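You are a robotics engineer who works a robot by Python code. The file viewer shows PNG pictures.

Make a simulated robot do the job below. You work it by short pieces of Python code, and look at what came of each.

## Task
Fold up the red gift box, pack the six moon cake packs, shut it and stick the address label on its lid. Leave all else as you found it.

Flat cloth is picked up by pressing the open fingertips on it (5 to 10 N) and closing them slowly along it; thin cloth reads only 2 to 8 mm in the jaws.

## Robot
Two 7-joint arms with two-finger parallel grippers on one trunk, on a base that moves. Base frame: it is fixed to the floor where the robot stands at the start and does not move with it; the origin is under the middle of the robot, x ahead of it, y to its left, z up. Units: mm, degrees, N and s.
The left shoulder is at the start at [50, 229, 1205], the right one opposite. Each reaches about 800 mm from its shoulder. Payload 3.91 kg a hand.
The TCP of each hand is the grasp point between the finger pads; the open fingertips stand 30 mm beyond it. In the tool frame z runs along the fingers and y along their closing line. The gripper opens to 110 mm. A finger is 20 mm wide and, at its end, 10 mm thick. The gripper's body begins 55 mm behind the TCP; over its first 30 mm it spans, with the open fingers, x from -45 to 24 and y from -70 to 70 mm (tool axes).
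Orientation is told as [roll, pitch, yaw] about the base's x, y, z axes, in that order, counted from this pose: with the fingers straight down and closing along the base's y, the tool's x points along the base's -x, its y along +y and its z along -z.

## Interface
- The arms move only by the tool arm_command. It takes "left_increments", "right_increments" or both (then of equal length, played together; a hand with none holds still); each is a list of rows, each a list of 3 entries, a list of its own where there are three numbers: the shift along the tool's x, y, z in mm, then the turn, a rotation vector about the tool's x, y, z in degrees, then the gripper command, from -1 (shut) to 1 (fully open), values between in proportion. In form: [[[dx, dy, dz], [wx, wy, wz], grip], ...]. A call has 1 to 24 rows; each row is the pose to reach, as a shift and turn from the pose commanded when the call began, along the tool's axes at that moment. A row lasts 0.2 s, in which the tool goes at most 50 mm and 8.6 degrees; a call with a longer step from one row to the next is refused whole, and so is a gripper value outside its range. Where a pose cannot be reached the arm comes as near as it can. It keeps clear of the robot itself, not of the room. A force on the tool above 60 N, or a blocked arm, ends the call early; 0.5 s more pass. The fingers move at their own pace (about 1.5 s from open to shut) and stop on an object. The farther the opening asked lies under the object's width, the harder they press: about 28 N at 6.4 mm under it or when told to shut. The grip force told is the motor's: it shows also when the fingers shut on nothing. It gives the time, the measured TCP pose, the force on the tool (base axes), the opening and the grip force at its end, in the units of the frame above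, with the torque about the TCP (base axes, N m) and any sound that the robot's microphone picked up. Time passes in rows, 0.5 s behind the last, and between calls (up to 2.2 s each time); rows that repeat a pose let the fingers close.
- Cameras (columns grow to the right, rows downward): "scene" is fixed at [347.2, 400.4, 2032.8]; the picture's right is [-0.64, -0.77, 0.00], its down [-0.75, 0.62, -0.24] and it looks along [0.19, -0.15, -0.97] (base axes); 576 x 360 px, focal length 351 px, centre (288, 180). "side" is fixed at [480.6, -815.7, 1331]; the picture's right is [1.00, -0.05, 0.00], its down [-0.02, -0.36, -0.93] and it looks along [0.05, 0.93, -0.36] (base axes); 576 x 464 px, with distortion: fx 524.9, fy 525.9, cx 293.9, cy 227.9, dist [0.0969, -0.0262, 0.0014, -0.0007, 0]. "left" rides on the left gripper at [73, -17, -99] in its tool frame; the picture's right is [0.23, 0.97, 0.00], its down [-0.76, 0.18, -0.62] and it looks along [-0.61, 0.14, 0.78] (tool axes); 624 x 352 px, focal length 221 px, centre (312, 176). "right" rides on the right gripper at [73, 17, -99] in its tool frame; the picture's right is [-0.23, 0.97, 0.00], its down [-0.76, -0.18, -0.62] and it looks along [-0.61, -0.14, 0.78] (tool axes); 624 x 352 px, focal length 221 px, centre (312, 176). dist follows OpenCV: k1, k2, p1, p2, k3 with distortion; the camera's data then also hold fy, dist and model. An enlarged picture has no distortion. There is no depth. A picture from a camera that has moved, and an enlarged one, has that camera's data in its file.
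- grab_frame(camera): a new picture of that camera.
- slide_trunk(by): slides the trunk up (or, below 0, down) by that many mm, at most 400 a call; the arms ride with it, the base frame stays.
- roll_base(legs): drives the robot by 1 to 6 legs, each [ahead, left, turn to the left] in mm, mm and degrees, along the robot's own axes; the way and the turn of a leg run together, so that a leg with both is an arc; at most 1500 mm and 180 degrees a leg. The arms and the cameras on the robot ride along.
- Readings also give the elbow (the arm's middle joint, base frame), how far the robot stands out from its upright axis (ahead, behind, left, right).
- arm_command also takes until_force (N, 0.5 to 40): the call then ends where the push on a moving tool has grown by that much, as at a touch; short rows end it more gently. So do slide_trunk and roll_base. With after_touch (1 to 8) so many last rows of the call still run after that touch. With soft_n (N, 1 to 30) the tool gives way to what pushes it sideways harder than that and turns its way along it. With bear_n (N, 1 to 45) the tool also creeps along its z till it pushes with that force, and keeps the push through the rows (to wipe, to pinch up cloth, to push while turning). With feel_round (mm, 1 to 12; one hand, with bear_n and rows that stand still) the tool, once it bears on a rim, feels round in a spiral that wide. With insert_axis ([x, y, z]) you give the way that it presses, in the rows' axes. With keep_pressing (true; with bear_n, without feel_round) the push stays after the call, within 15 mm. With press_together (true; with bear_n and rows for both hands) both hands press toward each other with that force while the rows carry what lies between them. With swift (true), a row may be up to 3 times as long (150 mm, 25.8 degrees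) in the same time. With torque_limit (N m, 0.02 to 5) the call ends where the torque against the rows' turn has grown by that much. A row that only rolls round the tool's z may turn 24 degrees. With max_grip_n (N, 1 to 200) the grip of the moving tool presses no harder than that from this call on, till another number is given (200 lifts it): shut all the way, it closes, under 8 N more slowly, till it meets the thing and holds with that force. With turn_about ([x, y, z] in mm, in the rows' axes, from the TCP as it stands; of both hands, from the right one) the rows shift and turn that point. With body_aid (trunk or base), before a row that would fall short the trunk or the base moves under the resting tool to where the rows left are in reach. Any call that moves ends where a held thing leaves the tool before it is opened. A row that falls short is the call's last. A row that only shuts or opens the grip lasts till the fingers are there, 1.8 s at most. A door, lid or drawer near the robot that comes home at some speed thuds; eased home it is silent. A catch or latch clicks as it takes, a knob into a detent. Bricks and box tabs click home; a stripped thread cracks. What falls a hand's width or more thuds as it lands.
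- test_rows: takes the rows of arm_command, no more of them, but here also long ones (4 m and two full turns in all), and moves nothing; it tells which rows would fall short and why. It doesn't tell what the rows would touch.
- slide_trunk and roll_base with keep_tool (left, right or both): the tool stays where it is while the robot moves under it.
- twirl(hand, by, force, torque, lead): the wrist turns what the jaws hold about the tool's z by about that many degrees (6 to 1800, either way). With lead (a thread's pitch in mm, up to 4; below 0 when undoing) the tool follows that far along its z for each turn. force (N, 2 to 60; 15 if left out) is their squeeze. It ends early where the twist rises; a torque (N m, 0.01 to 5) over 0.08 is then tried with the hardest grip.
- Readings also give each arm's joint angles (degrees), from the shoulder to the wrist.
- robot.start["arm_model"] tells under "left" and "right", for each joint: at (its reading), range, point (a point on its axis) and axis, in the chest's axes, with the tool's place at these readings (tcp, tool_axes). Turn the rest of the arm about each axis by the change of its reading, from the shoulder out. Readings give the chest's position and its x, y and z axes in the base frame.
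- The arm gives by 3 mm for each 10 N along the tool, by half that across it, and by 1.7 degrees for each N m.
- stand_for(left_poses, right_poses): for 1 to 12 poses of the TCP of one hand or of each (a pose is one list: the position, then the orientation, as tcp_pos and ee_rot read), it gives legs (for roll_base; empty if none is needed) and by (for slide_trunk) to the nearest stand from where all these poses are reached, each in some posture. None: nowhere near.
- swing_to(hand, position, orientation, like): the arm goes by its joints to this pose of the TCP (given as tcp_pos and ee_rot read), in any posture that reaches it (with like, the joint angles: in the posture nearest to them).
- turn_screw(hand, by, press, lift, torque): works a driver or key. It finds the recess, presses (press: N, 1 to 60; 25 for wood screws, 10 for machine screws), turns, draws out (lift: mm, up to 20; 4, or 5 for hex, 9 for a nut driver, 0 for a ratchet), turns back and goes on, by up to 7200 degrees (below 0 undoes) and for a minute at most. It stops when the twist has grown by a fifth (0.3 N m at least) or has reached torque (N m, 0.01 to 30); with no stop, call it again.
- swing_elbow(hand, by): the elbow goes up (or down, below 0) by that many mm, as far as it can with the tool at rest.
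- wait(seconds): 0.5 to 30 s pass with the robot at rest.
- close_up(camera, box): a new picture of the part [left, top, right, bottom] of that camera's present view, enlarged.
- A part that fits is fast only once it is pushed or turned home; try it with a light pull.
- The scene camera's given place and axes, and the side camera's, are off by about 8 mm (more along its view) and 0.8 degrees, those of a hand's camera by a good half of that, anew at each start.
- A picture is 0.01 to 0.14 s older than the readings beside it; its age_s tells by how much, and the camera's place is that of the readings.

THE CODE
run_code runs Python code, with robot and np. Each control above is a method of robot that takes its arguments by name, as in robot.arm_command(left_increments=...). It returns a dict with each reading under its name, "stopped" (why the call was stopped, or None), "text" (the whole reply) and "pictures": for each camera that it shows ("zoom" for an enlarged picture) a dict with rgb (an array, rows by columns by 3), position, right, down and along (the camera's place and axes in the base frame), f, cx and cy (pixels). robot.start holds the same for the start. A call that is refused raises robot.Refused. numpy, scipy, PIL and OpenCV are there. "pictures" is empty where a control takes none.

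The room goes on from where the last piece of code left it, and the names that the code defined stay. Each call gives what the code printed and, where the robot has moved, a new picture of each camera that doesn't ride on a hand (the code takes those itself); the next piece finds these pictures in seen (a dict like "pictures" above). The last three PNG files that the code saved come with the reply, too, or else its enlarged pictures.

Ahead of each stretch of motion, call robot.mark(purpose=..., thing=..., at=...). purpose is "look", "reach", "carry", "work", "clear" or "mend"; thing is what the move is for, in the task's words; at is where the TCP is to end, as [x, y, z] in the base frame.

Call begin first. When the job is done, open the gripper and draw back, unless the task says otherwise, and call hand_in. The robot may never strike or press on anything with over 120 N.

Request:
begin()

```text
The code runs in /workdir/runs/start0.
time_s: 0.0
left_tcp_pos: [242.6, 534.5, 1076.1]
left_ee_rot: [0.0, 0.0, 0.0]
left_force: [-0.1, 0.0, 0.0]
left_ft_torque: [0.01, 0.0, 0.0]
left_finger_gap: 109.7
left_finger_force: 0.0
left_joint angles: [48.7, 121.4, -55.3, 114.1, 107.7, -80.1, -2.5]
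left_elbow: [-52.1, 502.7, 1313.1]
right_tcp_pos: [282.9, -354.0, 1081.0]
right_ee_rot: [0.1, 0.1, 0.0]
right_force: [0.1, -0.4, 0.1]
right_ft_torque: [0.02, 0.01, -0.01]
right_finger_gap: 110.2
right_finger_force: 0.0
right_joint angles: [30.1, 99.1, -18.6, 134.6, -76.0, 92.8, -138.8]
right_elbow: [45.2, -537.5, 1250.6]
trunk travel left (down, up): [-425.0, 78.0]
robot x, y, heading: [-1.4, 1.9, 0.1]
stands out: [331.0, 295.0, 604.0, 604.0]
chest position: [1.1, -0.1, 1203.2]
chest axes: [[1.0, 0.0, 0.0], [0.0, 1.0, 0.0], [0.0, 0.0, 1.0]]
at 0 s; pictures: scene, side
```

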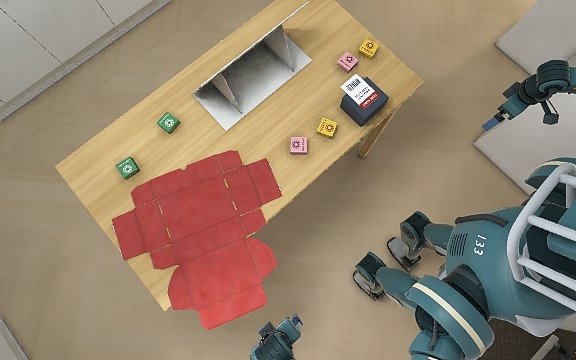

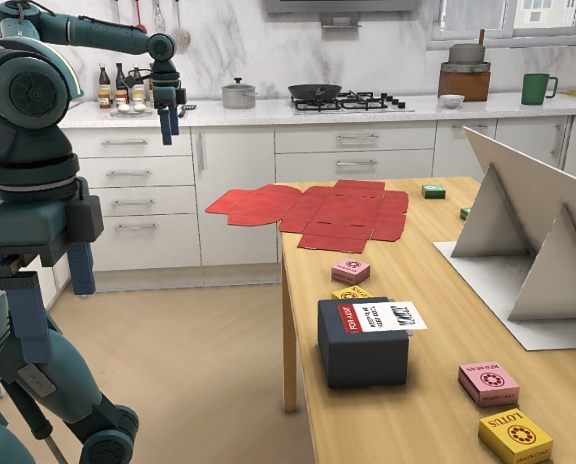

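```python
import json
from PIL import Image
print(robot.start.keys())
for k,v in robot.start.items():
    if k not in('pictures',): print(k, v)
for k,p in robot.start['pictures'].items():
    print(k,{a:b for a,b in p.items() if a!='rgb'})
r=robot.close_up(camera='scene',box=[100,140,300,340])
print(r['text'])
z=r['pictures']['zoom']; print({a:b for a,b in z.items() if a!='rgb'}, z['rgb'].shape)
```

```text
dict_keys(['stopped', 'text', 'time_s', 'left_tcp_pos', 'left_ee_rot', 'left_force', 'left_ft_torque', 'left_finger_gap', 'left_finger_force', 'left_joint angles', 'left_elbow', 'right_tcp_pos', 'right_ee_rot', 'right_force', 'right_ft_torque', 'right_finger_gap', 'right_finger_force', 'right_joint angles', 'right_elbow', 'trunk travel left (down, up)', 'robot x, y, heading', 'stands out', 'chest position', 'chest axes', 'pictures', 'arm_model'])
stopped None
text time_s: 0.0
left_tcp_pos: [242.6, 534.5, 1076.1]
left_ee_rot: [0.0, 0.0, 0.0]
left_force: [-0.1, 0.0, 0.0]
left_ft_torque: [0.01, 0.0, 0.0]
left_finger_gap: 109.7
left_finger_force: 0.0
left_joint angles: [48.7, 121.4, -55.3, 114.1, 107.7, -80.1, -2.5]
left_elbow: [-52.1, 502.7, 1313.1]
right_tcp_pos: [282.9, -354.0, 1081.0]
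right_ee_rot: [0.1, 0.1, 0.0]
right_force: [0.1, -0.4, 0.1]
right_ft_torque: [0.02, 0.01, -0.01]
right_finger_gap: 110.2
right_finger_force: 0.0
right_joint angles: [30.1, 99.1, -18.6, 134.6, -76.0, 92.8, -138.8]
right_elbow: [45.2, -537.5, 1250.6]
trunk travel left (down, up): [-425.0, 78.0]
robot x, y, heading: [-1.4, 1.9, 0.1]
stands out: [331.0, 295.0, 604.0, 604.0]
chest position: [1.1, -0.1, 1203.2]
chest axes: [[1.0, 0.0, 0.0], [0.0, 1.0, 0.0], [0.0, 0.0, 1.0]]
time_s 0.0
left_tcp_pos [242.6, 534.5, 1076.1]
left_ee_rot [0.0, 0.0, 0.0]
left_force [-0.1, 0.0, 0.0]
left_ft_torque [0.01, 0.0, 0.0]
left_finger_gap 109.7
left_finger_force 0.0
left_joint angles [48.7, 121.4, -55.3, 114.1, 107.7, -80.1, -2.5]
left_elbow [-52.1, 502.7, 1313.1]
right_tcp_pos [282.9, -354.0, 1081.0]
right_ee_rot [0.1, 0.1, 0.0]
right_force [0.1, -0.4, 0.1]
right_ft_torque [0.02, 0.01, -0.01]
right_finger_gap 110.2
right_finger_force 0.0
right_joint angles [30.1, 99.1, -18.6, 134.6, -76.0, 92.8, -138.8]
right_elbow [45.2, -537.5, 1250.6]
trunk travel left (down, up) [-425.0, 78.0]
robot x, y, heading [-1.4, 1.9, 0.1]
stands out [331.0, 295.0, 604.0, 604.0]
chest position [1.1, -0.1, 1203.2]
chest axes [[1.0, 0.0, 0.0], [0.0, 1.0, 0.0], [0.0, 0.0, 1.0]]
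arm_model {'left': {'at': [48.72, 121.45, -55.25, 114.09, 107.75, -80.11, -2.51], 'range': [[-66.0, 170.0], [-23.0, 147.0], [-147.0, 147.0], [2.0, 144.0], [-164.0, 164.0], [-115.0, 115.0], [-172.0, 172.0]], 'point': [[50.0, 164.6, 0.0], [50.0, 229.0, 0.0], [13.5, 308.3, 32.0], [-53.5, 502.0, 106.0], [41.2, 525.3, 95.5], [242.0, 534.1, 60.5], [242.0, 534.1, 5.5]], 'axis': [[0.0, -1.0, 0.0], [0.6598, 0.0, 0.7514], [0.392, -0.8531, -0.3442], [-0.1767, 0.2974, -0.9383], [-0.9842, -0.0432, 0.1717], [0.0438, -0.999, 0.0], [-0.0001, 0.0, 1.0]], 'slides': [False, False, False, False, False, False, False], 'tcp': [242.0, 534.1, -129.5], 'tool_axes': [[-1.0, 0.0, -0.0001], [0.0, 1.0, 0.0], [0.0001, 0.0, -1.0]]}, 'right': {'at': [30.14, 99.13, -18.59, 134.6, -76.05, 92.77, -138.82], 'range': [[-66.0, 170.0], [-23.0, 147.0], [-147.0, 147.0], [2.0, 144.0], [-164.0, 164.0], [-115.0, 115.0], [-172.0, 172.0]], 'point': [[50.0, -164.6, 0.0], [50.0, -229.0, 0.0], [42.6, -320.8, 12.8], [44.8, -536.1, 46.6], [129.6, -487.8, 56.1], [283.1, -353.7, 66.1], [283.1, -353.7, 11.1]], 'axis': [[0.0, -1.0, 0.0], [-0.8648, 0.0, -0.5022], [-0.0797, -0.9873, 0.1373], [-0.1943, 0.1504, 0.9693], [0.7521, 0.6573, 0.0488], [-0.658, 0.753, 0.0], [0.0003, 0.0002, -1.0]], 'slides': [False, False, False, False, False, False, False], 'tcp': [283.1, -353.6, -123.9], 'tool_axes': [[-1.0, 0.0005, -0.0003], [0.0005, 1.0, 0.0002], [0.0003, 0.0002, -1.0]]}}
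scene {'position': array([ 347.2,  400.4, 2032.8]), 'right': array([-0.6378, -0.7702,  0.    ]), 'down': array([-0.7475,  0.6191, -0.2409]), 'along': array([ 0.1856, -0.1537, -0.9705]), 'f': 350.9, 'cx': 288.0, 'cy': 180.0, 'age_s': 0.096}
right {'position': array([ 209.8, -336.3, 1180.3]), 'right': array([0.2288, 0.9734, 0.0011]), 'down': array([ 0.7605, -0.1794,  0.6241]), 'along': array([ 0.6077, -0.1419, -0.7813]), 'f': 221.3, 'cx': 312.0, 'cy': 176.0, 'age_s': 0.103}
left {'position': array([ 167.8,  517.7, 1174.2]), 'right': array([-2.269e-01,  9.739e-01,  1.000e-04]), 'down': array([0.7611, 0.1773, 0.624 ]), 'along': array([ 0.6076,  0.1416, -0.7815]), 'f': 221.3, 'cx': 312.0, 'cy': 176.0, 'age_s': 0.082}
side {'position': array([ 480.6, -815.7, 1331. ]), 'right': array([ 0.9985, -0.0543,  0.    ]), 'down': array([-0.0198, -0.3637, -0.9313]), 'along': array([ 0.0506,  0.9299, -0.3642]), 'f': 524.9, 'cx': 293.9, 'cy': 227.9, 'fy': 525.9, 'dist': array([ 0.0969, -0.0262,  0.0014, -0.0007,  0.    ]), 'model': 'radial', 'age_s': 0.086}
1.80 times; it has an f, cx and cy of its own
{'position': array([ 347.2,  400.4, 2032.8]), 'right': array([-0.6378, -0.7702,  0.    ]), 'down': array([-0.7475,  0.6191, -0.2409]), 'along': array([ 0.1856, -0.1537, -0.9705]), 'f': 631.7, 'cx': 446.4, 'cy': 72.0, 'age_s': 0.096} (360, 576, 3)
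at 0 s; pictures: 002_zoom.png
```

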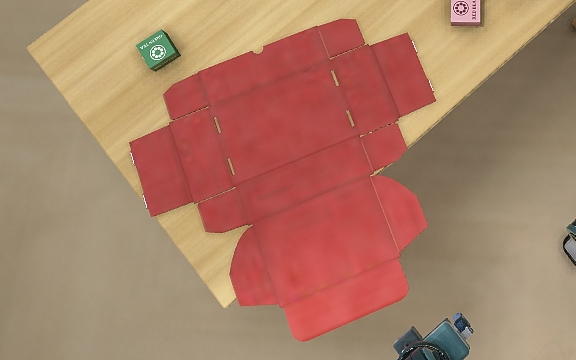

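```python
import cv2, os
def save(p,name,scale=1):
    im=Image.fromarray(p['rgb'] if isinstance(p,dict) else p)
    if scale!=1: im=im.resize((int(im.width*scale),int(im.height*scale)),Image.LANCZOS)
    im.save(name)
def zoom(cam,box):
    r=robot.close_up(camera=cam,box=box); return r['pictures']['zoom']
Z={}
Z['a']=zoom('scene',[105,165,201,225+60]); 
Z['b']=zoom('scene',[195,140,291,200])
print(Z['a']['rgb'].shape,Z['b']['rgb'].shape)
def mosaic(cam,box,nx,ny):
    # tiles
    x0,y0,x1,y1=box
    w=(x1-x0)/nx;h=(y1-y0)/ny
    rows=[];ps=[]
    for j in range(ny):
        row=[]
        for i in range(nx):
            z=zoom(cam,[x0+i*w,y0+j*h,x0+(i+1)*w,y0+(j+1)*h]); row.append(z['rgb']); ps.append(z)
        rows.append(np.hstack(row))
    p=dict(ps[0]); p['rgb']=np.vstack(rows)
    return p
M0=mosaic('scene',[100,140,292,340-20],2,3)
print({a:b for a,b in M0.items() if a!='rgb'},M0['rgb'].shape)
save(M0,'m0.png')
S0=mosaic('side',[192,160,432,160+ 96.667],2,1)
print({a:b for a,b in S0.items() if a!='rgb'},S0['rgb'].shape)
save(S0,'s0.png')
```

```text
(360, 576, 3) (360, 576, 3)
{'position': array([ 347.2,  400.4, 2032.8]), 'right': array([-0.6378, -0.7702,  0.    ]), 'down': array([-0.7475,  0.6191, -0.2409]), 'along': array([ 0.1856, -0.1537, -0.9705]), 'f': 2105.6, 'cx': 1128.0, 'cy': 240.0, 'age_s': 0.096} (1080, 1152, 3)
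{'position': array([ 480.6, -815.7, 1331. ]), 'right': array([ 0.9985, -0.0543,  0.    ]), 'down': array([-0.0198, -0.3637, -0.9313]), 'along': array([ 0.0506,  0.9299, -0.3642]), 'f': 2509.6, 'cx': 487.2, 'cy': 323.3, 'age_s': 0.086} (461, 1152, 3)
at 0 s; pictures: m0.png, s0.png
```

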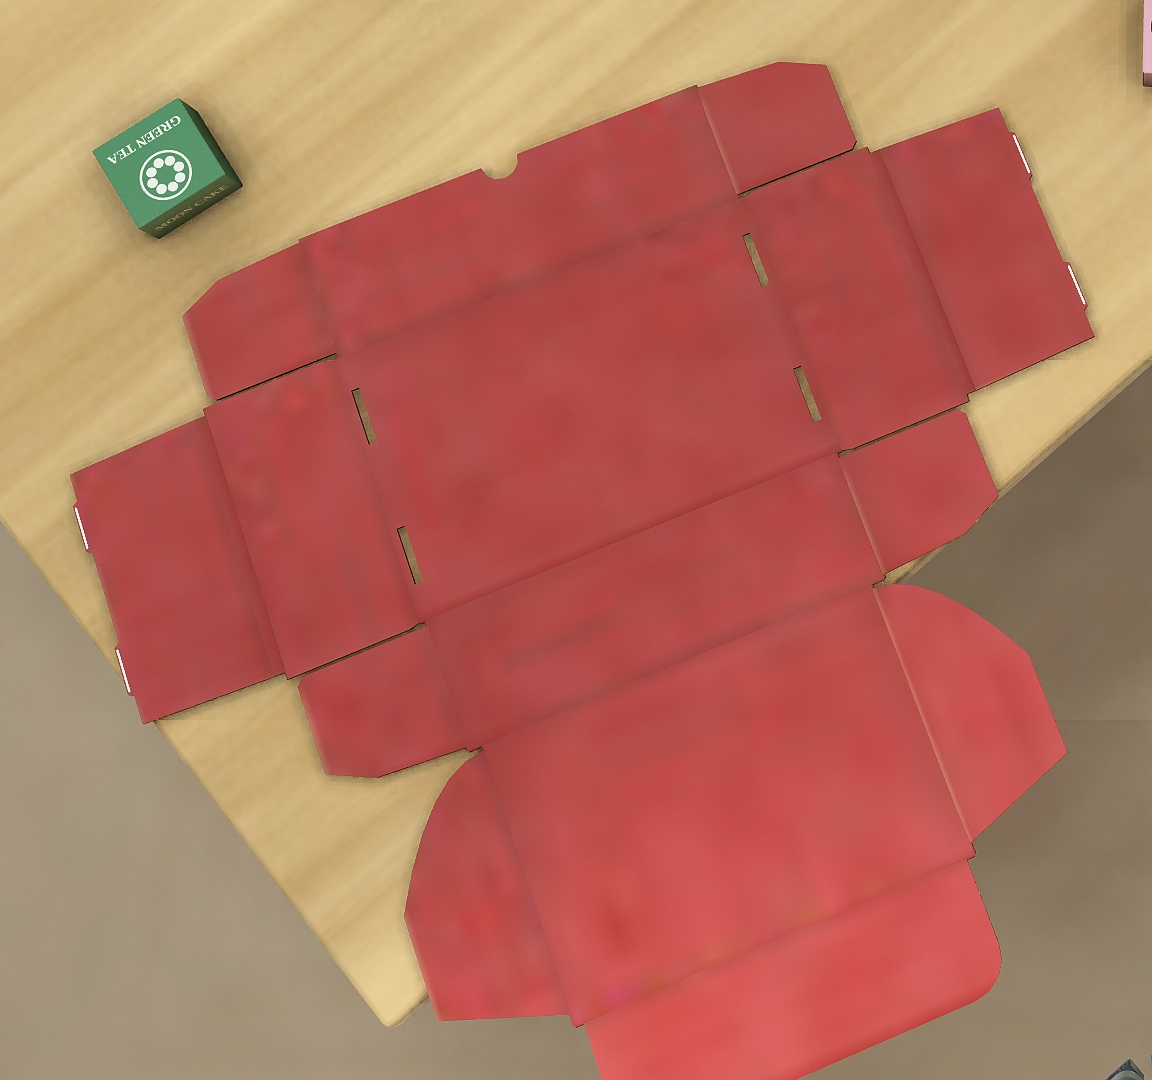

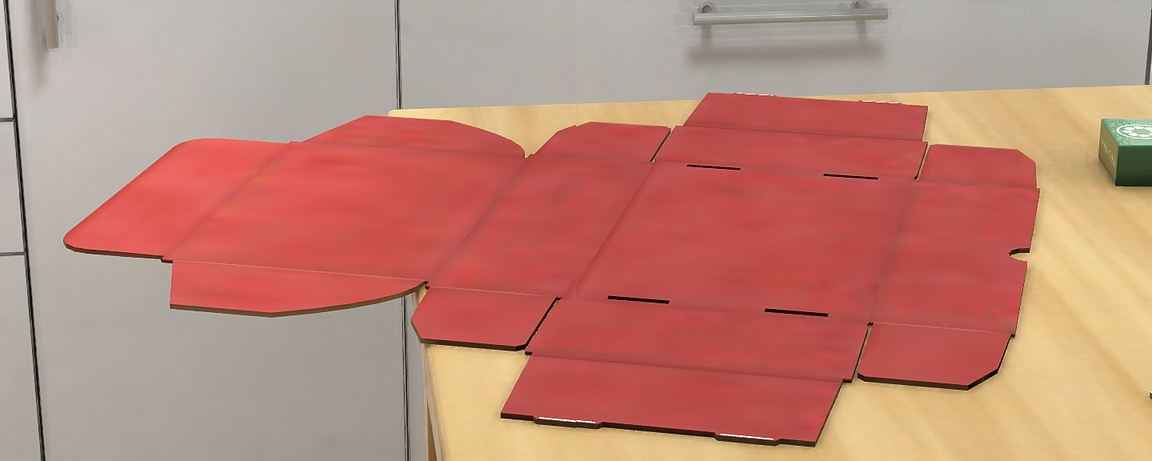

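```python
M1=mosaic('scene',[270,20,270+144,20+135],2,3)
print({a:b for a,b in M1.items() if a!='rgb'},M1['rgb'].shape)
save(M1,'m1.png')
S1=mosaic('side',[290,240,576,464],2,2)
print({a:b for a,b in S1.items() if a!='rgb'},S1['rgb'].shape)
save(S1,'s1.png')
M2=mosaic('scene',[170,0,170+160,150],2,3)
save(M2,'m2.png')
```

```text
{'position': array([ 347.2,  400.4, 2032.8]), 'right': array([-0.6378, -0.7702,  0.    ]), 'down': array([-0.7475,  0.6191, -0.2409]), 'along': array([ 0.1856, -0.1537, -0.9705]), 'f': 2807.4, 'cx': 144.0, 'cy': 1280.0, 'age_s': 0.096} (1080, 1152, 3)
{'position': array([ 480.6, -815.7, 1331. ]), 'right': array([ 0.9985, -0.0543,  0.    ]), 'down': array([-0.0198, -0.3637, -0.9313]), 'along': array([ 0.0506,  0.9299, -0.3642]), 'f': 2127.6, 'cx': 15.7, 'cy': -43.5, 'age_s': 0.086} (922, 1152, 3)
at 0 s; pictures: m1.png, s1.png, m2.png
```

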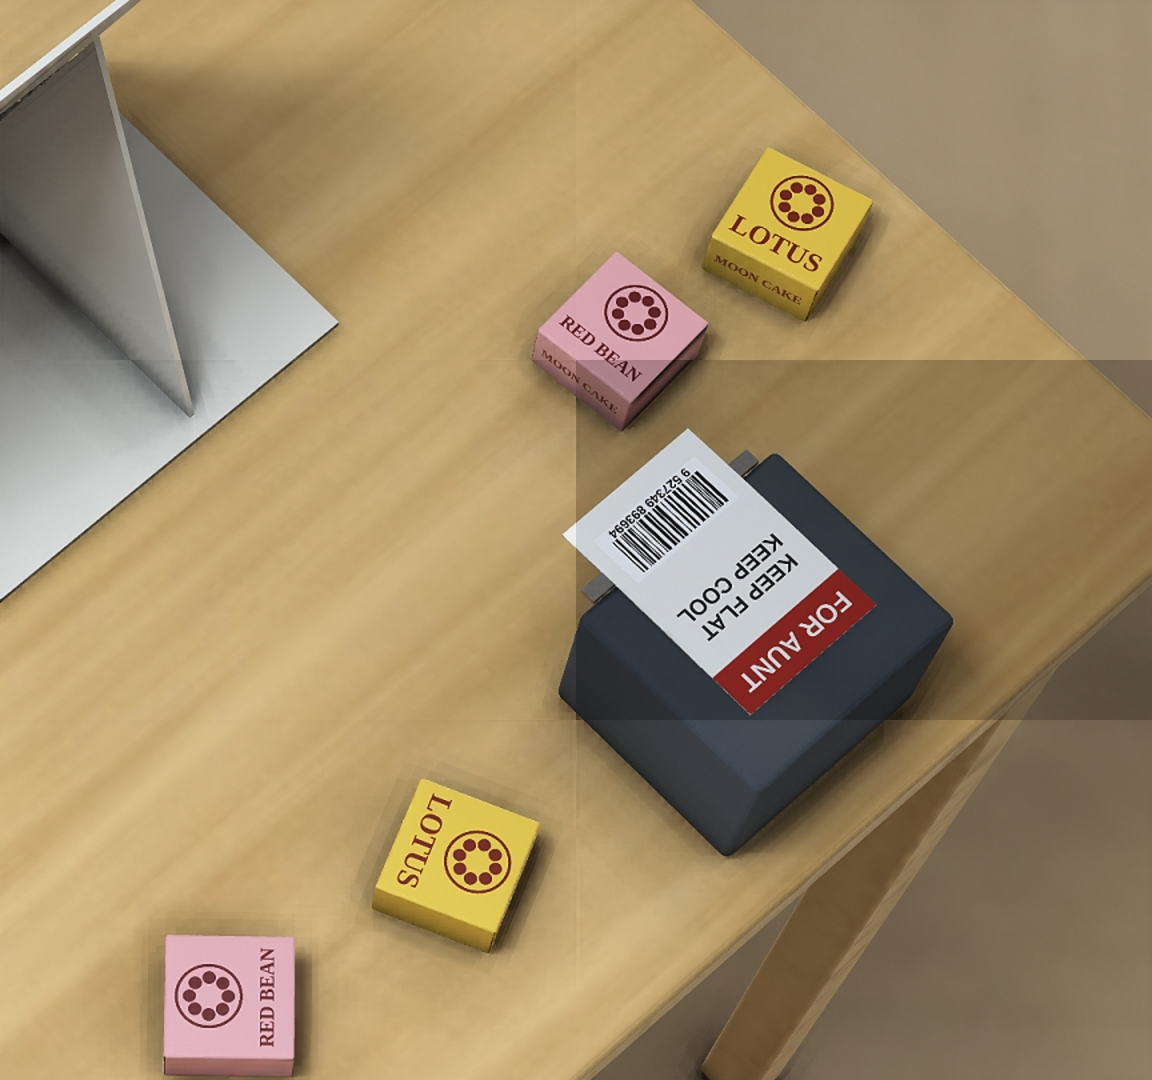

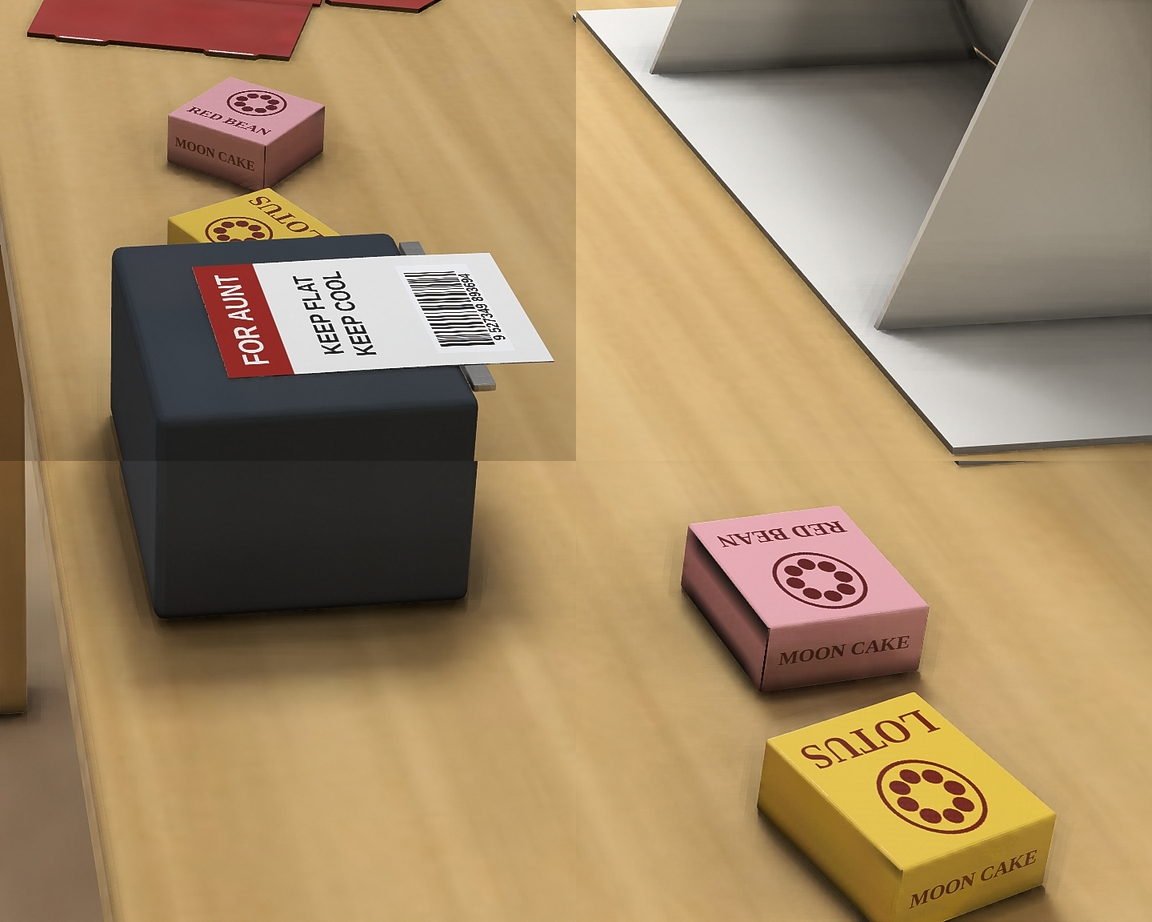

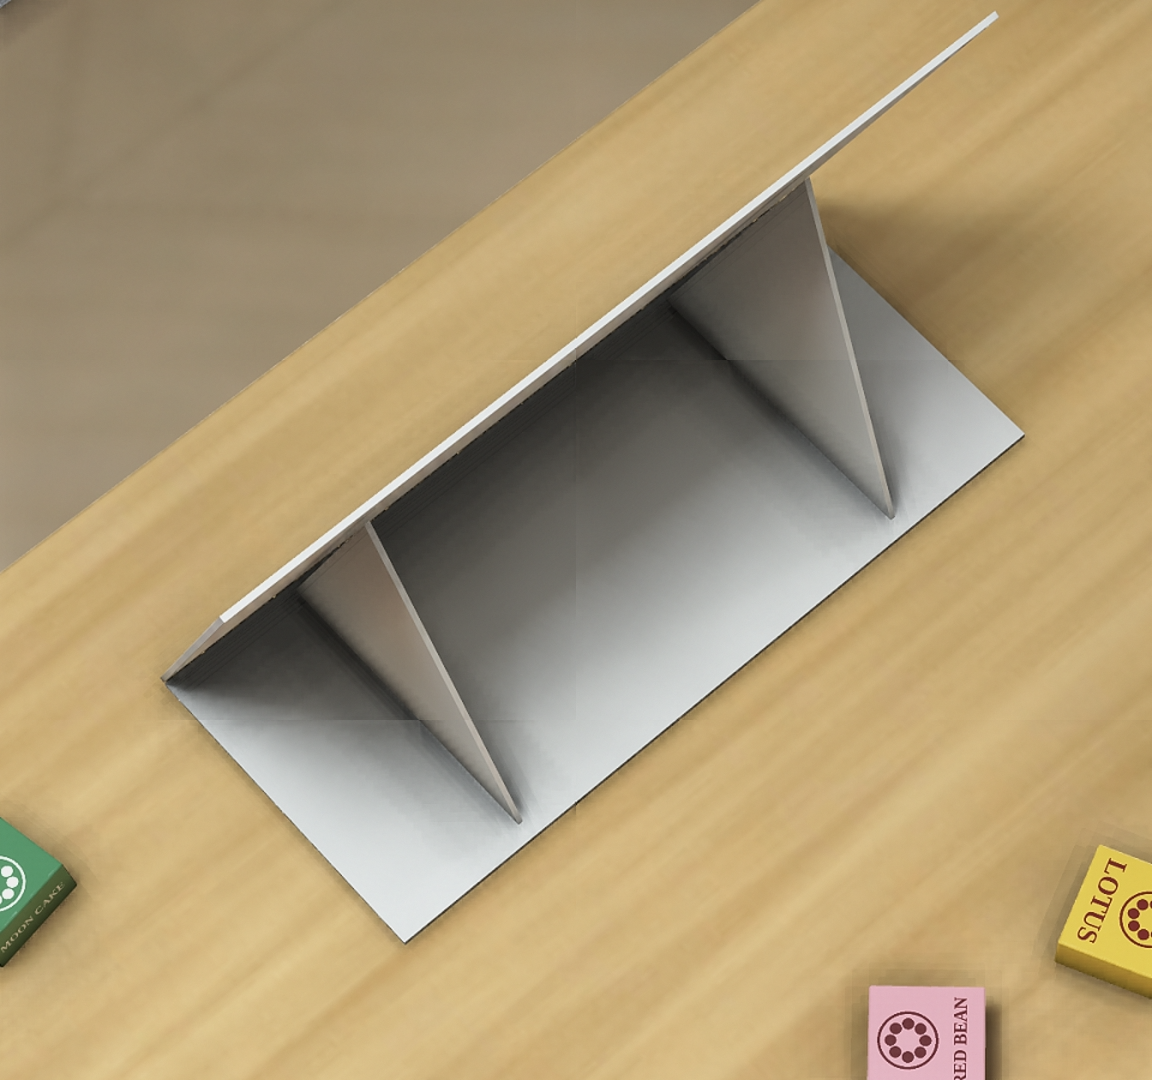

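```python
def ray(p,u,v):
    fx=p['f']; fy=p.get('fy',fx)
    if 'dist' in p and p.get('dist') is not None:
        K=np.array([[fx,0,p['cx']],[0,fy,p['cy']],[0,0,1]])
        x,y=cv2.undistortPoints(np.array([[[u,v]]],float),K,np.array(p['dist'],float))[0,0]
    else:
        x=(u-p['cx'])/fx; y=(v-p['cy'])/fy
    d=np.array(p['along'])+x*np.array(p['right'])+y*np.array(p['down'])
    return np.array(p['position'],float), d/np.linalg.norm(d)
def onz(p,u,v,z):
    o,d=ray(p,u,v); return o+d*(z-o[2])/d[2]
def proj(p,X):
    X=np.atleast_2d(np.array(X,float))-np.array(p['position'])
    c=np.stack([X@np.array(p['right']),X@np.array(p['down']),X@np.array(p['along'])],1)
    x=c[:,0]/c[:,2];y=c[:,1]/c[:,2]
    if p.get('dist') is not None:
        k1,k2,p1,p2,k3=p['dist']; r2=x*x+y*y; f=1+k1*r2+k2*r2*r2+k3*r2**3
        x,y=x*f+2*p1*x*y+p2*(r2+2*x*x), y*f+p1*(r2+2*y*y)+2*p2*x*y
    return np.stack([p['cx']+p['f']*x,p['cy']+p.get('fy',p['f'])*y],1)
def tri(*obs):
    A=np.zeros((3,3));b=np.zeros(3);R=[]
    for p,u,v in obs:
        o,d=ray(p,u,v);M=np.eye(3)-np.outer(d,d);A+=M;b+=M@o;R.append((o,M))
    X=np.linalg.solve(A,b)
    return X,[round(float(np.linalg.norm(M@(X-o))),1) for o,M in R]
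np.set_printoptions(precision=1,suppress=True,linewidth=150)
pairs={'R inner far':((999,108),(817,443)),'R inner near':((1094,336),(501,415)),'L inner far':((71,474),(928,106)),'L inner near':((143,723),(708,93)),
'front R':((697,86),(1016,333)),'front L':((300,239),(1039,188)),'lidR':((975,853),(162,258)),'lidL':((577,1026),(290,142)),'dustR':((1066,752),(170,305)),'slot':((747,234),(828,313))}
for k,(a,b) in pairs.items():
    print(k,*tri((M0,*a),(S0,*b)))
for k,(a,b) in {'lab1':((688,429),(554,361)),'lab2':((563,535),(490,253)),'lab3':((877,604),(228,377)),'lab4':((750,714),(192,267)),'stand':((339,324),(953,447)),'lotus':((768,148),(1054,816)),'lotus2':((872,200),(903,868))}.items():
    print(k,*tri((M1,*a),(S1,*b)))
```

```text
R inner far [684.1 221.9 861.8] [3.9, 3.9]
R inner near [543.2 265.4 860.7] [2.7, 2.7]
L inner far [850.4 754.9 861.1] [6.1, 6.1]
L inner near [711.  799.2 859.8] [6.2, 6.2]
front R [807.6 349.  862.4] [4.6, 4.6]
front L [879.5 579.7 862. ] [4.9, 4.9]
lidR [367.8 493.8 860.4] [4.5, 4.5]
lidL [433.6 709.6 859. ] [5.1, 5.1]
dustR [377.  423.  859.5] [4.1, 4.1]
slot [717.5 380.6 863.2] [4.5, 4.5]
lab1 [ 699.2 -198.6  936.8] [0.4, 0.4]
lab2 [ 696.5 -123.2  936.5] [0.1, 0.1]
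lab3 [ 585.8 -204.2  937.8] [0.3, 0.3]
lab4 [ 583.4 -128.3  936.9] [0.0, 0.0]
stand [ 871.1 -151.2  862.3] [2.3, 2.3]
lotus [ 802.1 -356.7  881.8] [0.1, 0.1]
lotus2 [ 750.1 -374.4  882.9] [0.2, 0.2]
at 0 s; pictures: none, as the robot has not moved
```

```python
def grab(c): return robot.grab_frame(camera=c)['pictures'][c]
L0=grab('left');R0=grab('right')
save(np.vstack([L0['rgb'],R0['rgb']]),'h.png',2)
def topview(p,z,x0,x1,y0,y1,res=1.0,grid=None):
    # image: up = +x, left=+y
    xs=np.arange(x1,x0,-res);ys=np.arange(y1,y0,-res)
    XX,YY=np.meshgrid(xs,ys,indexing='ij')
    uv=proj(p,np.stack([XX.ravel(),YY.ravel(),np.full(XX.size,z)],1)).reshape(*XX.shape,2).astype(np.float32)
    im=cv2.remap(p['rgb'],uv[...,0]-.5,uv[...,1]-.5,cv2.INTER_CUBIC)
    if grid:
        for x in np.arange(np.ceil(x0/grid)*grid,x1,grid):
            r=int((x1-x)/res); cv2.line(im,(0,r),(im.shape[1],r),(0,255,255),1); cv2.putText(im,str(int(x)),(2,r-2),0,.4,(0,0,255),1)
        for y in np.arange(np.ceil(y0/grid)*grid,y1,grid):
            c=int((y1-y)/res); cv2.line(im,(c,0),(c,im.shape[0]),(0,255,255),1); cv2.putText(im,str(int(y)),(c+2,12),0,.4,(0,0,255),1)
    return im
SC=mosaic('scene',[0,0,576,360],3,3)
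save(topview(SC,860,200,1400,-600,1000,1.25,100),'top.png')
save(topview(SC,0,-600,2600,-1600,2000,3,250),'floor.png')
```

```text
at 0 s; pictures: h.png, top.png, floor.png
```

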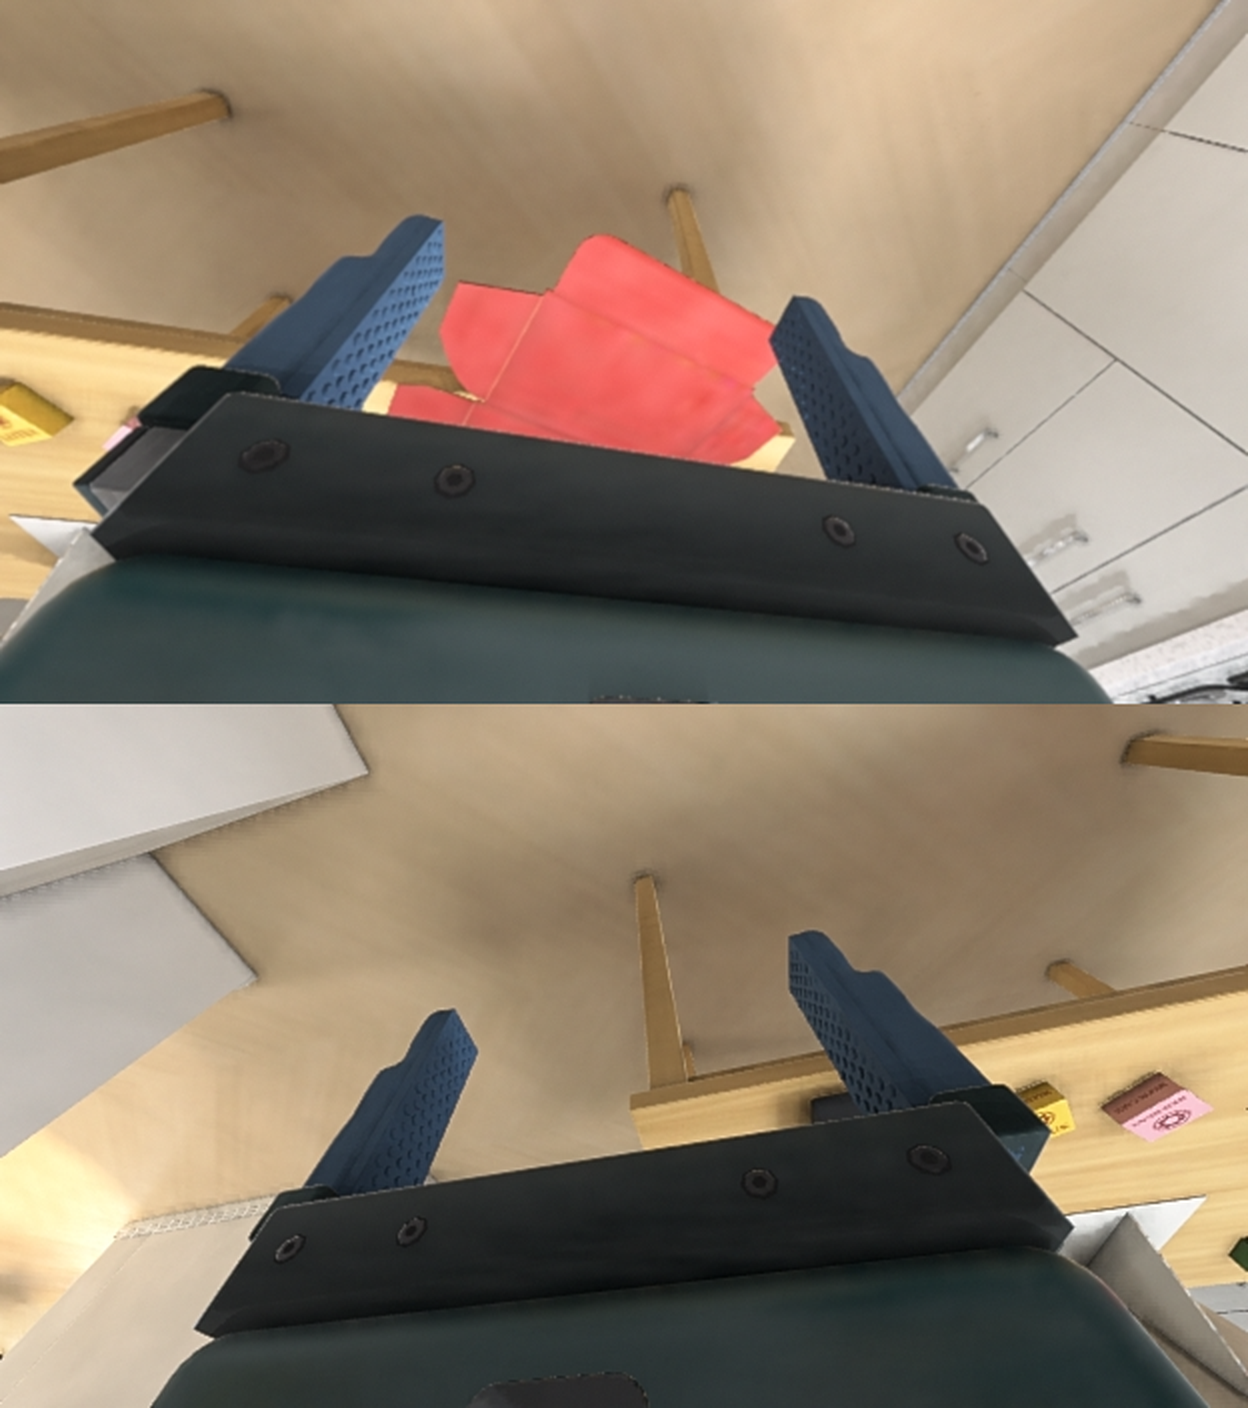

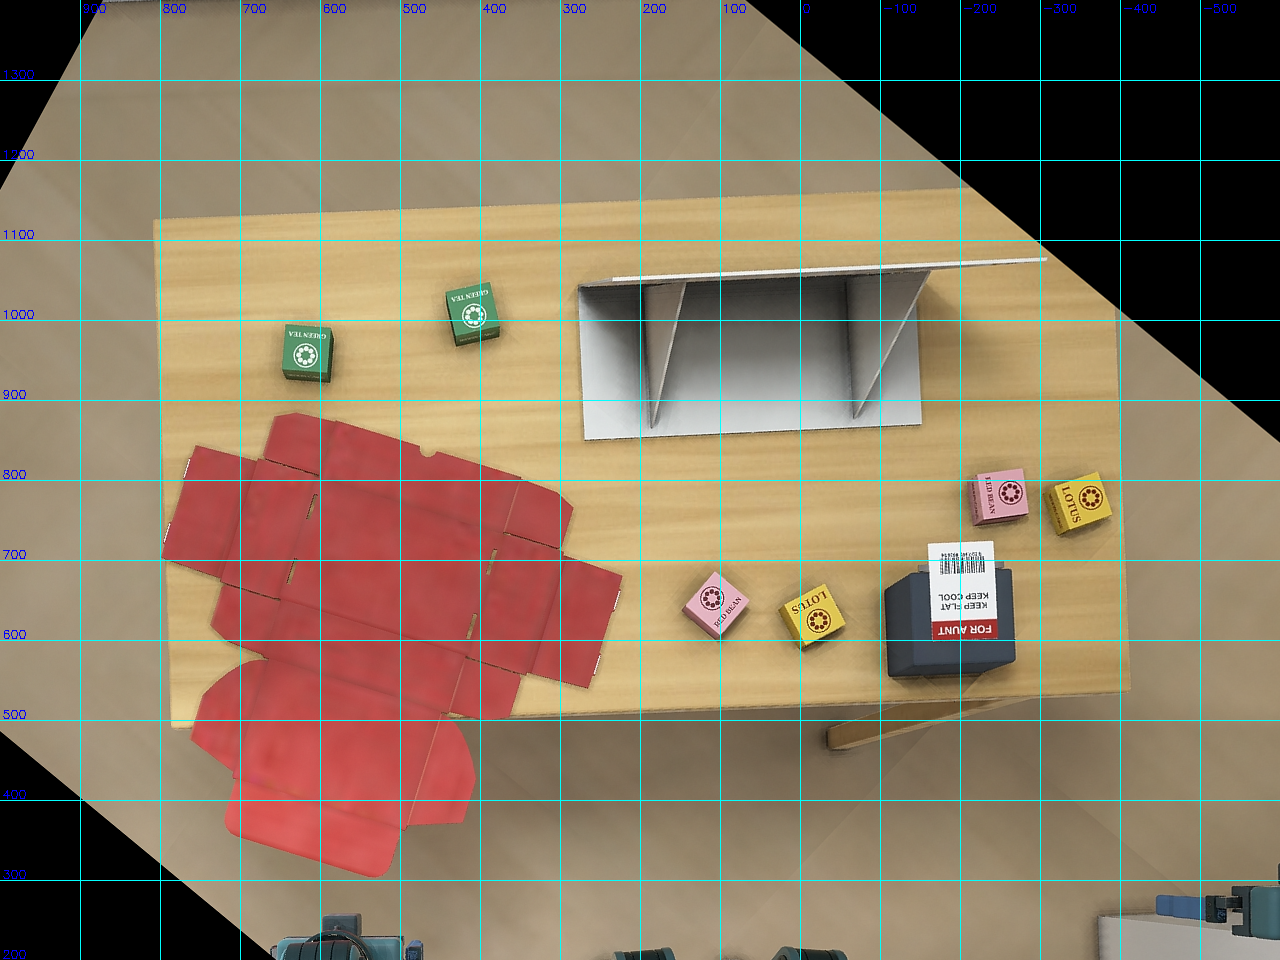

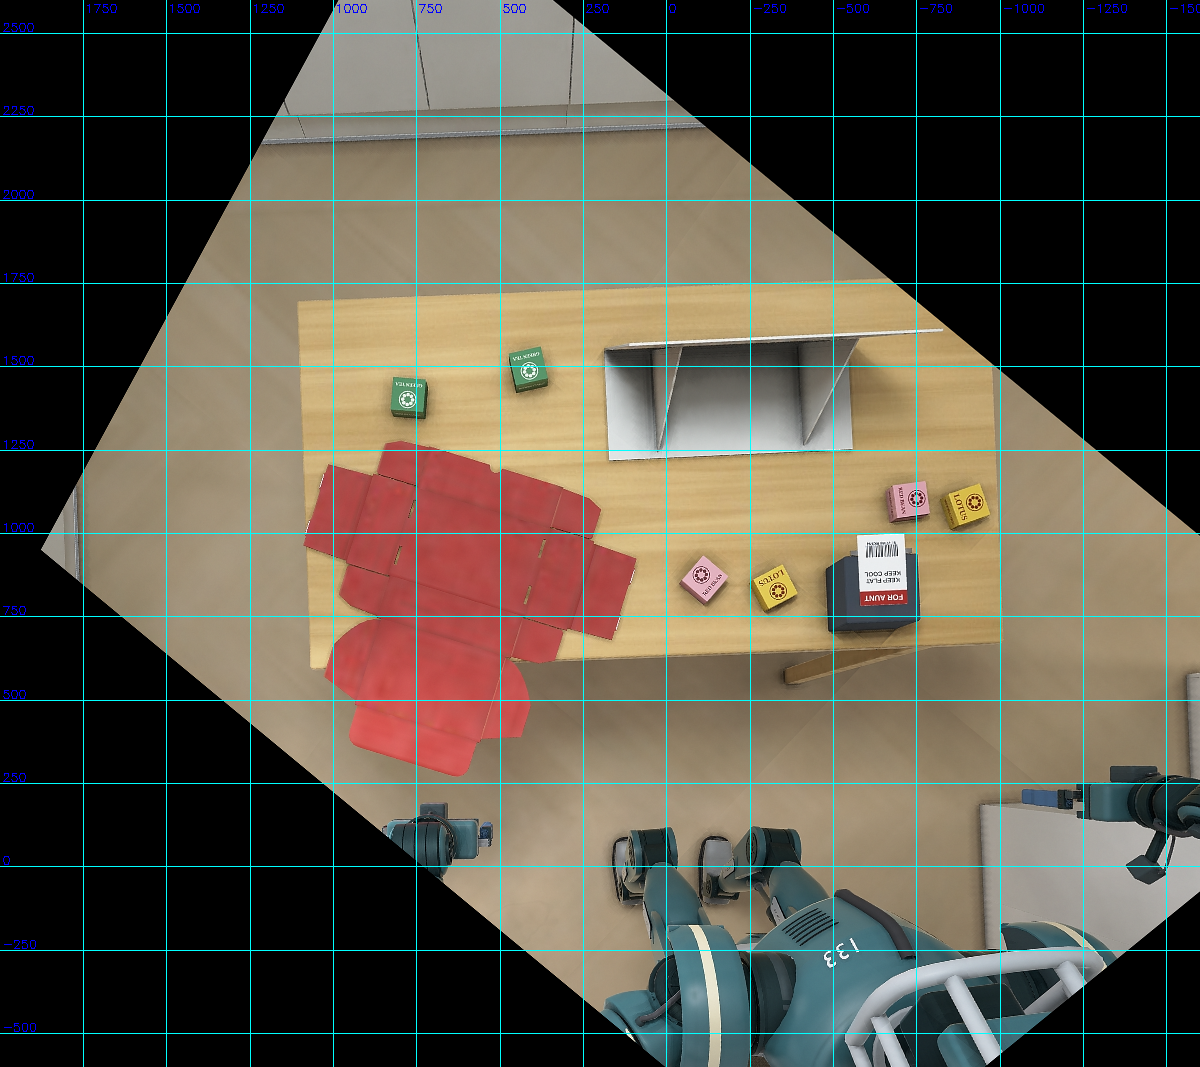

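```python
zt=861
sl={'RF':[(747,234),(765,286)],'RB':[(798,368),(818,421)],'LF':[(356,390),(373,443)],'LB':[(402,528),(419,582)]}
S={k:np.mean([onz(M0,*q,zt) for q in v],0) for k,v in sl.items()}
print(S)
C=np.mean(list(S.values()),0)
vv=(S['LF']+S['LB']-S['RF']-S['RB']);vv/=np.linalg.norm(vv); uu=np.cross(vv,[0,0,1])
print(C,np.degrees(np.arctan2(uu[1],uu[0])))
def boxview(p,C,ang,z,u0,u1,v0,v1,res=0.5,grid=None):
    a=np.radians(ang);uu=np.array([np.cos(a),np.sin(a),0]);vv=np.array([-np.sin(a),np.cos(a),0])
    us=np.arange(u1,u0,-res);vs=np.arange(v1,v0,-res)
    UU,VV=np.meshgrid(us,vs,indexing='ij')
    X=np.array([C[0],C[1],z])+UU.reshape(-1,1)*uu+VV.reshape(-1,1)*vv
    uv=proj(p,X).reshape(*UU.shape,2).astype(np.float32)
    im=cv2.remap(p['rgb'],uv[...,0]-.5,uv[...,1]-.5,cv2.INTER_CUBIC)
    if grid:
        ov=im.copy()
        for x in np.arange(np.ceil(u0/grid)*grid,u1,grid):
            r=int(round((u1-x)/res)); cv2.line(ov,(0,r),(im.shape[1],r),(0,255,255),1)
        for y in np.arange(np.ceil(v0/grid)*grid,v1,grid):
            c=int(round((v1-y)/res)); cv2.line(ov,(c,0),(c,im.shape[0]),(0,255,255),1)
        im=cv2.addWeighted(im,.7,ov,.3,0)
        for x in np.arange(np.ceil(u0/grid)*grid,u1,grid):
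            cv2.putText(im,str(int(x)),(2,int((u1-x)/res)-2),0,.4,(0,0,255),1)
        for y in np.arange(np.ceil(v0/grid)*grid,v1,grid):
            cv2.putText(im,str(int(y)),(int((v1-y)/res)+2,12),0,.4,(0,0,255),1)
    return im
ang0=np.degrees(np.arctan2(uu[1],uu[0]))
MM=mosaic('scene',[100,140,292,380-20-40+0],2,3)
M3=mosaic('scene',[100,145,292,325+0],2,3)
M4=mosaic('scene',[100,120,292,360],2,4)
im=boxview(M4,C,ang0,zt,-380,180,-320,320,0.5,50)
save(im,'bv.png')
g=cv2.cvtColor(boxview(M4,C,ang0,zt,-380,180,-320,320,0.5),cv2.COLOR_RGB2GRAY).astype(np.float32)
g=cv2.GaussianBlur(g,(0,0),1)-cv2.GaussianBlur(g,(0,0),8)
save(np.clip(128+g*14,0,255).astype(np.uint8),'bv2.png')
```

```text
{'RF': array([698. , 386.2, 861. ]), 'RB': array([617.2, 410.8, 861. ]), 'LF': array([766.2, 610.3, 861. ]), 'LB': array([686.2, 634.8, 861. ])}
[691.9 510.5 861. ] -17.015401943268436
at 0 s; pictures: bv.png, bv2.png
```

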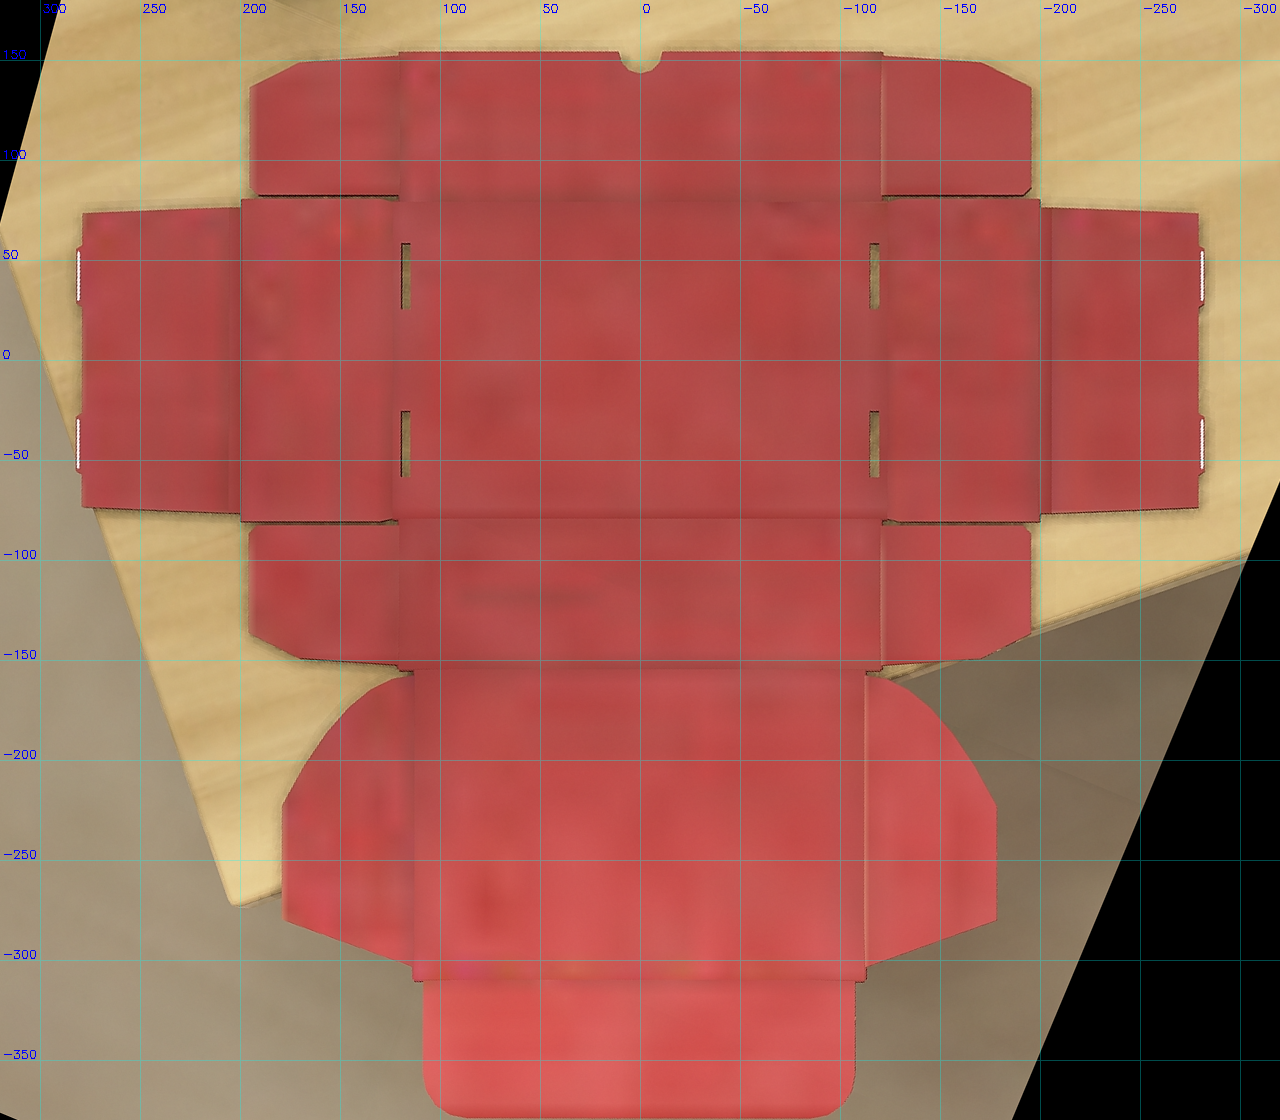

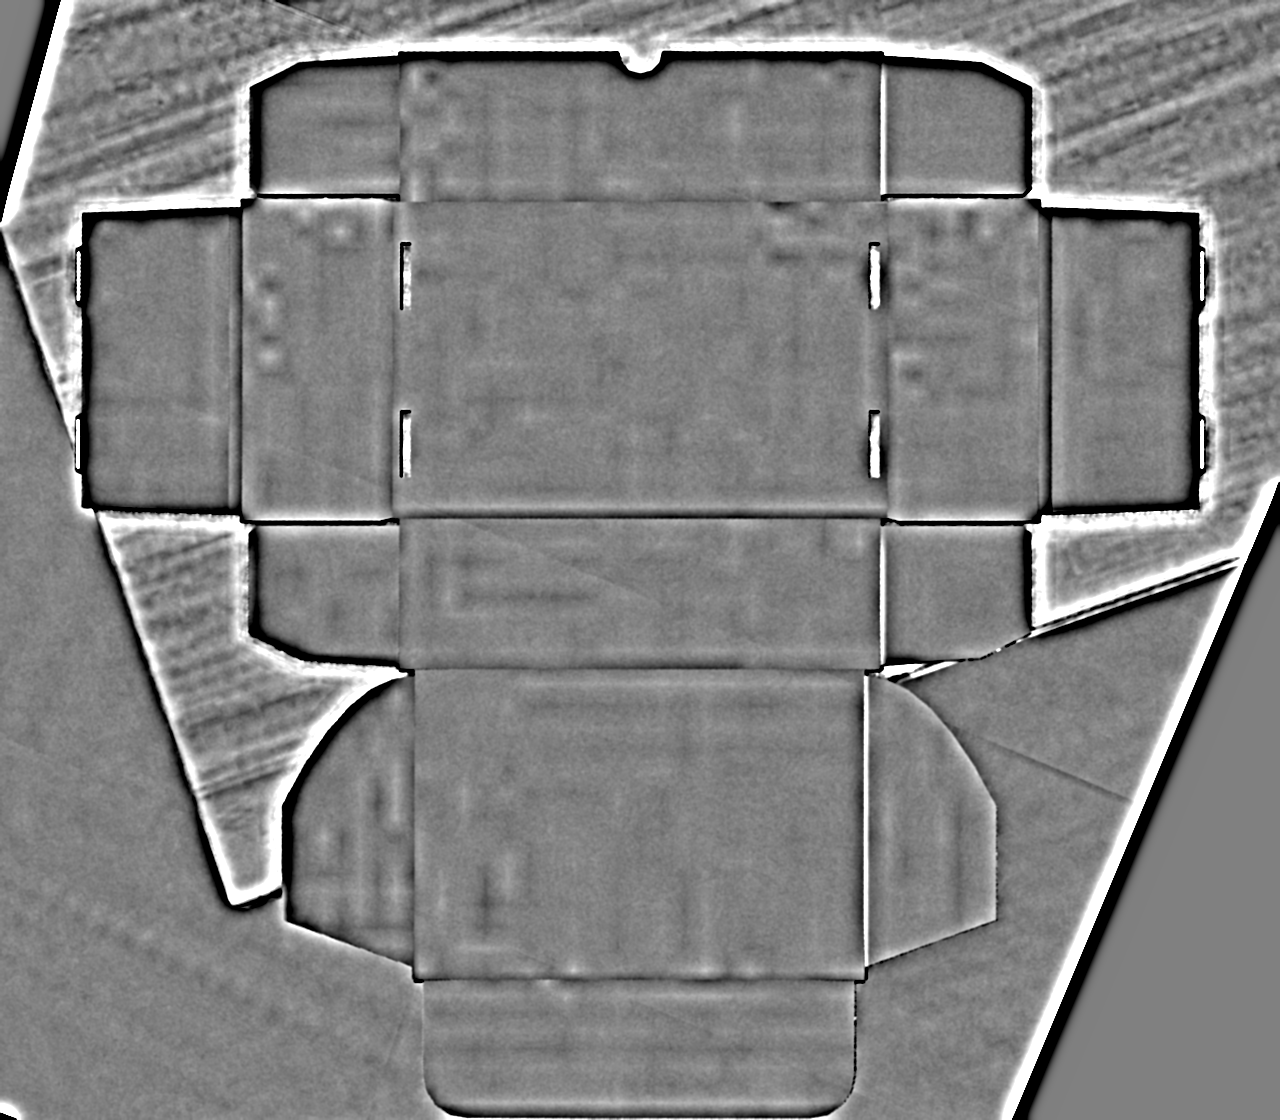

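```python
a=zoom('side',[130,30,230,150]); b=zoom('side',[0,180,130,380]); 
print(a['rgb'].shape,b['rgb'].shape)
save(np.hstack([a['rgb'],b['rgb']]),'g1.png',1.5)
c=zoom('left',[60,90,260,230]); d=zoom('scene',[470,50,576,150]); 
save(c,'g2.png',2); save(d,'g3.png',2)
print([m for m in dir(robot) if not m.startswith('_')])
```

```text
(461, 576, 3) (461, 576, 3)
['Refused', 'start']
at 0 s; pictures: g1.png, g2.png, g3.png
```

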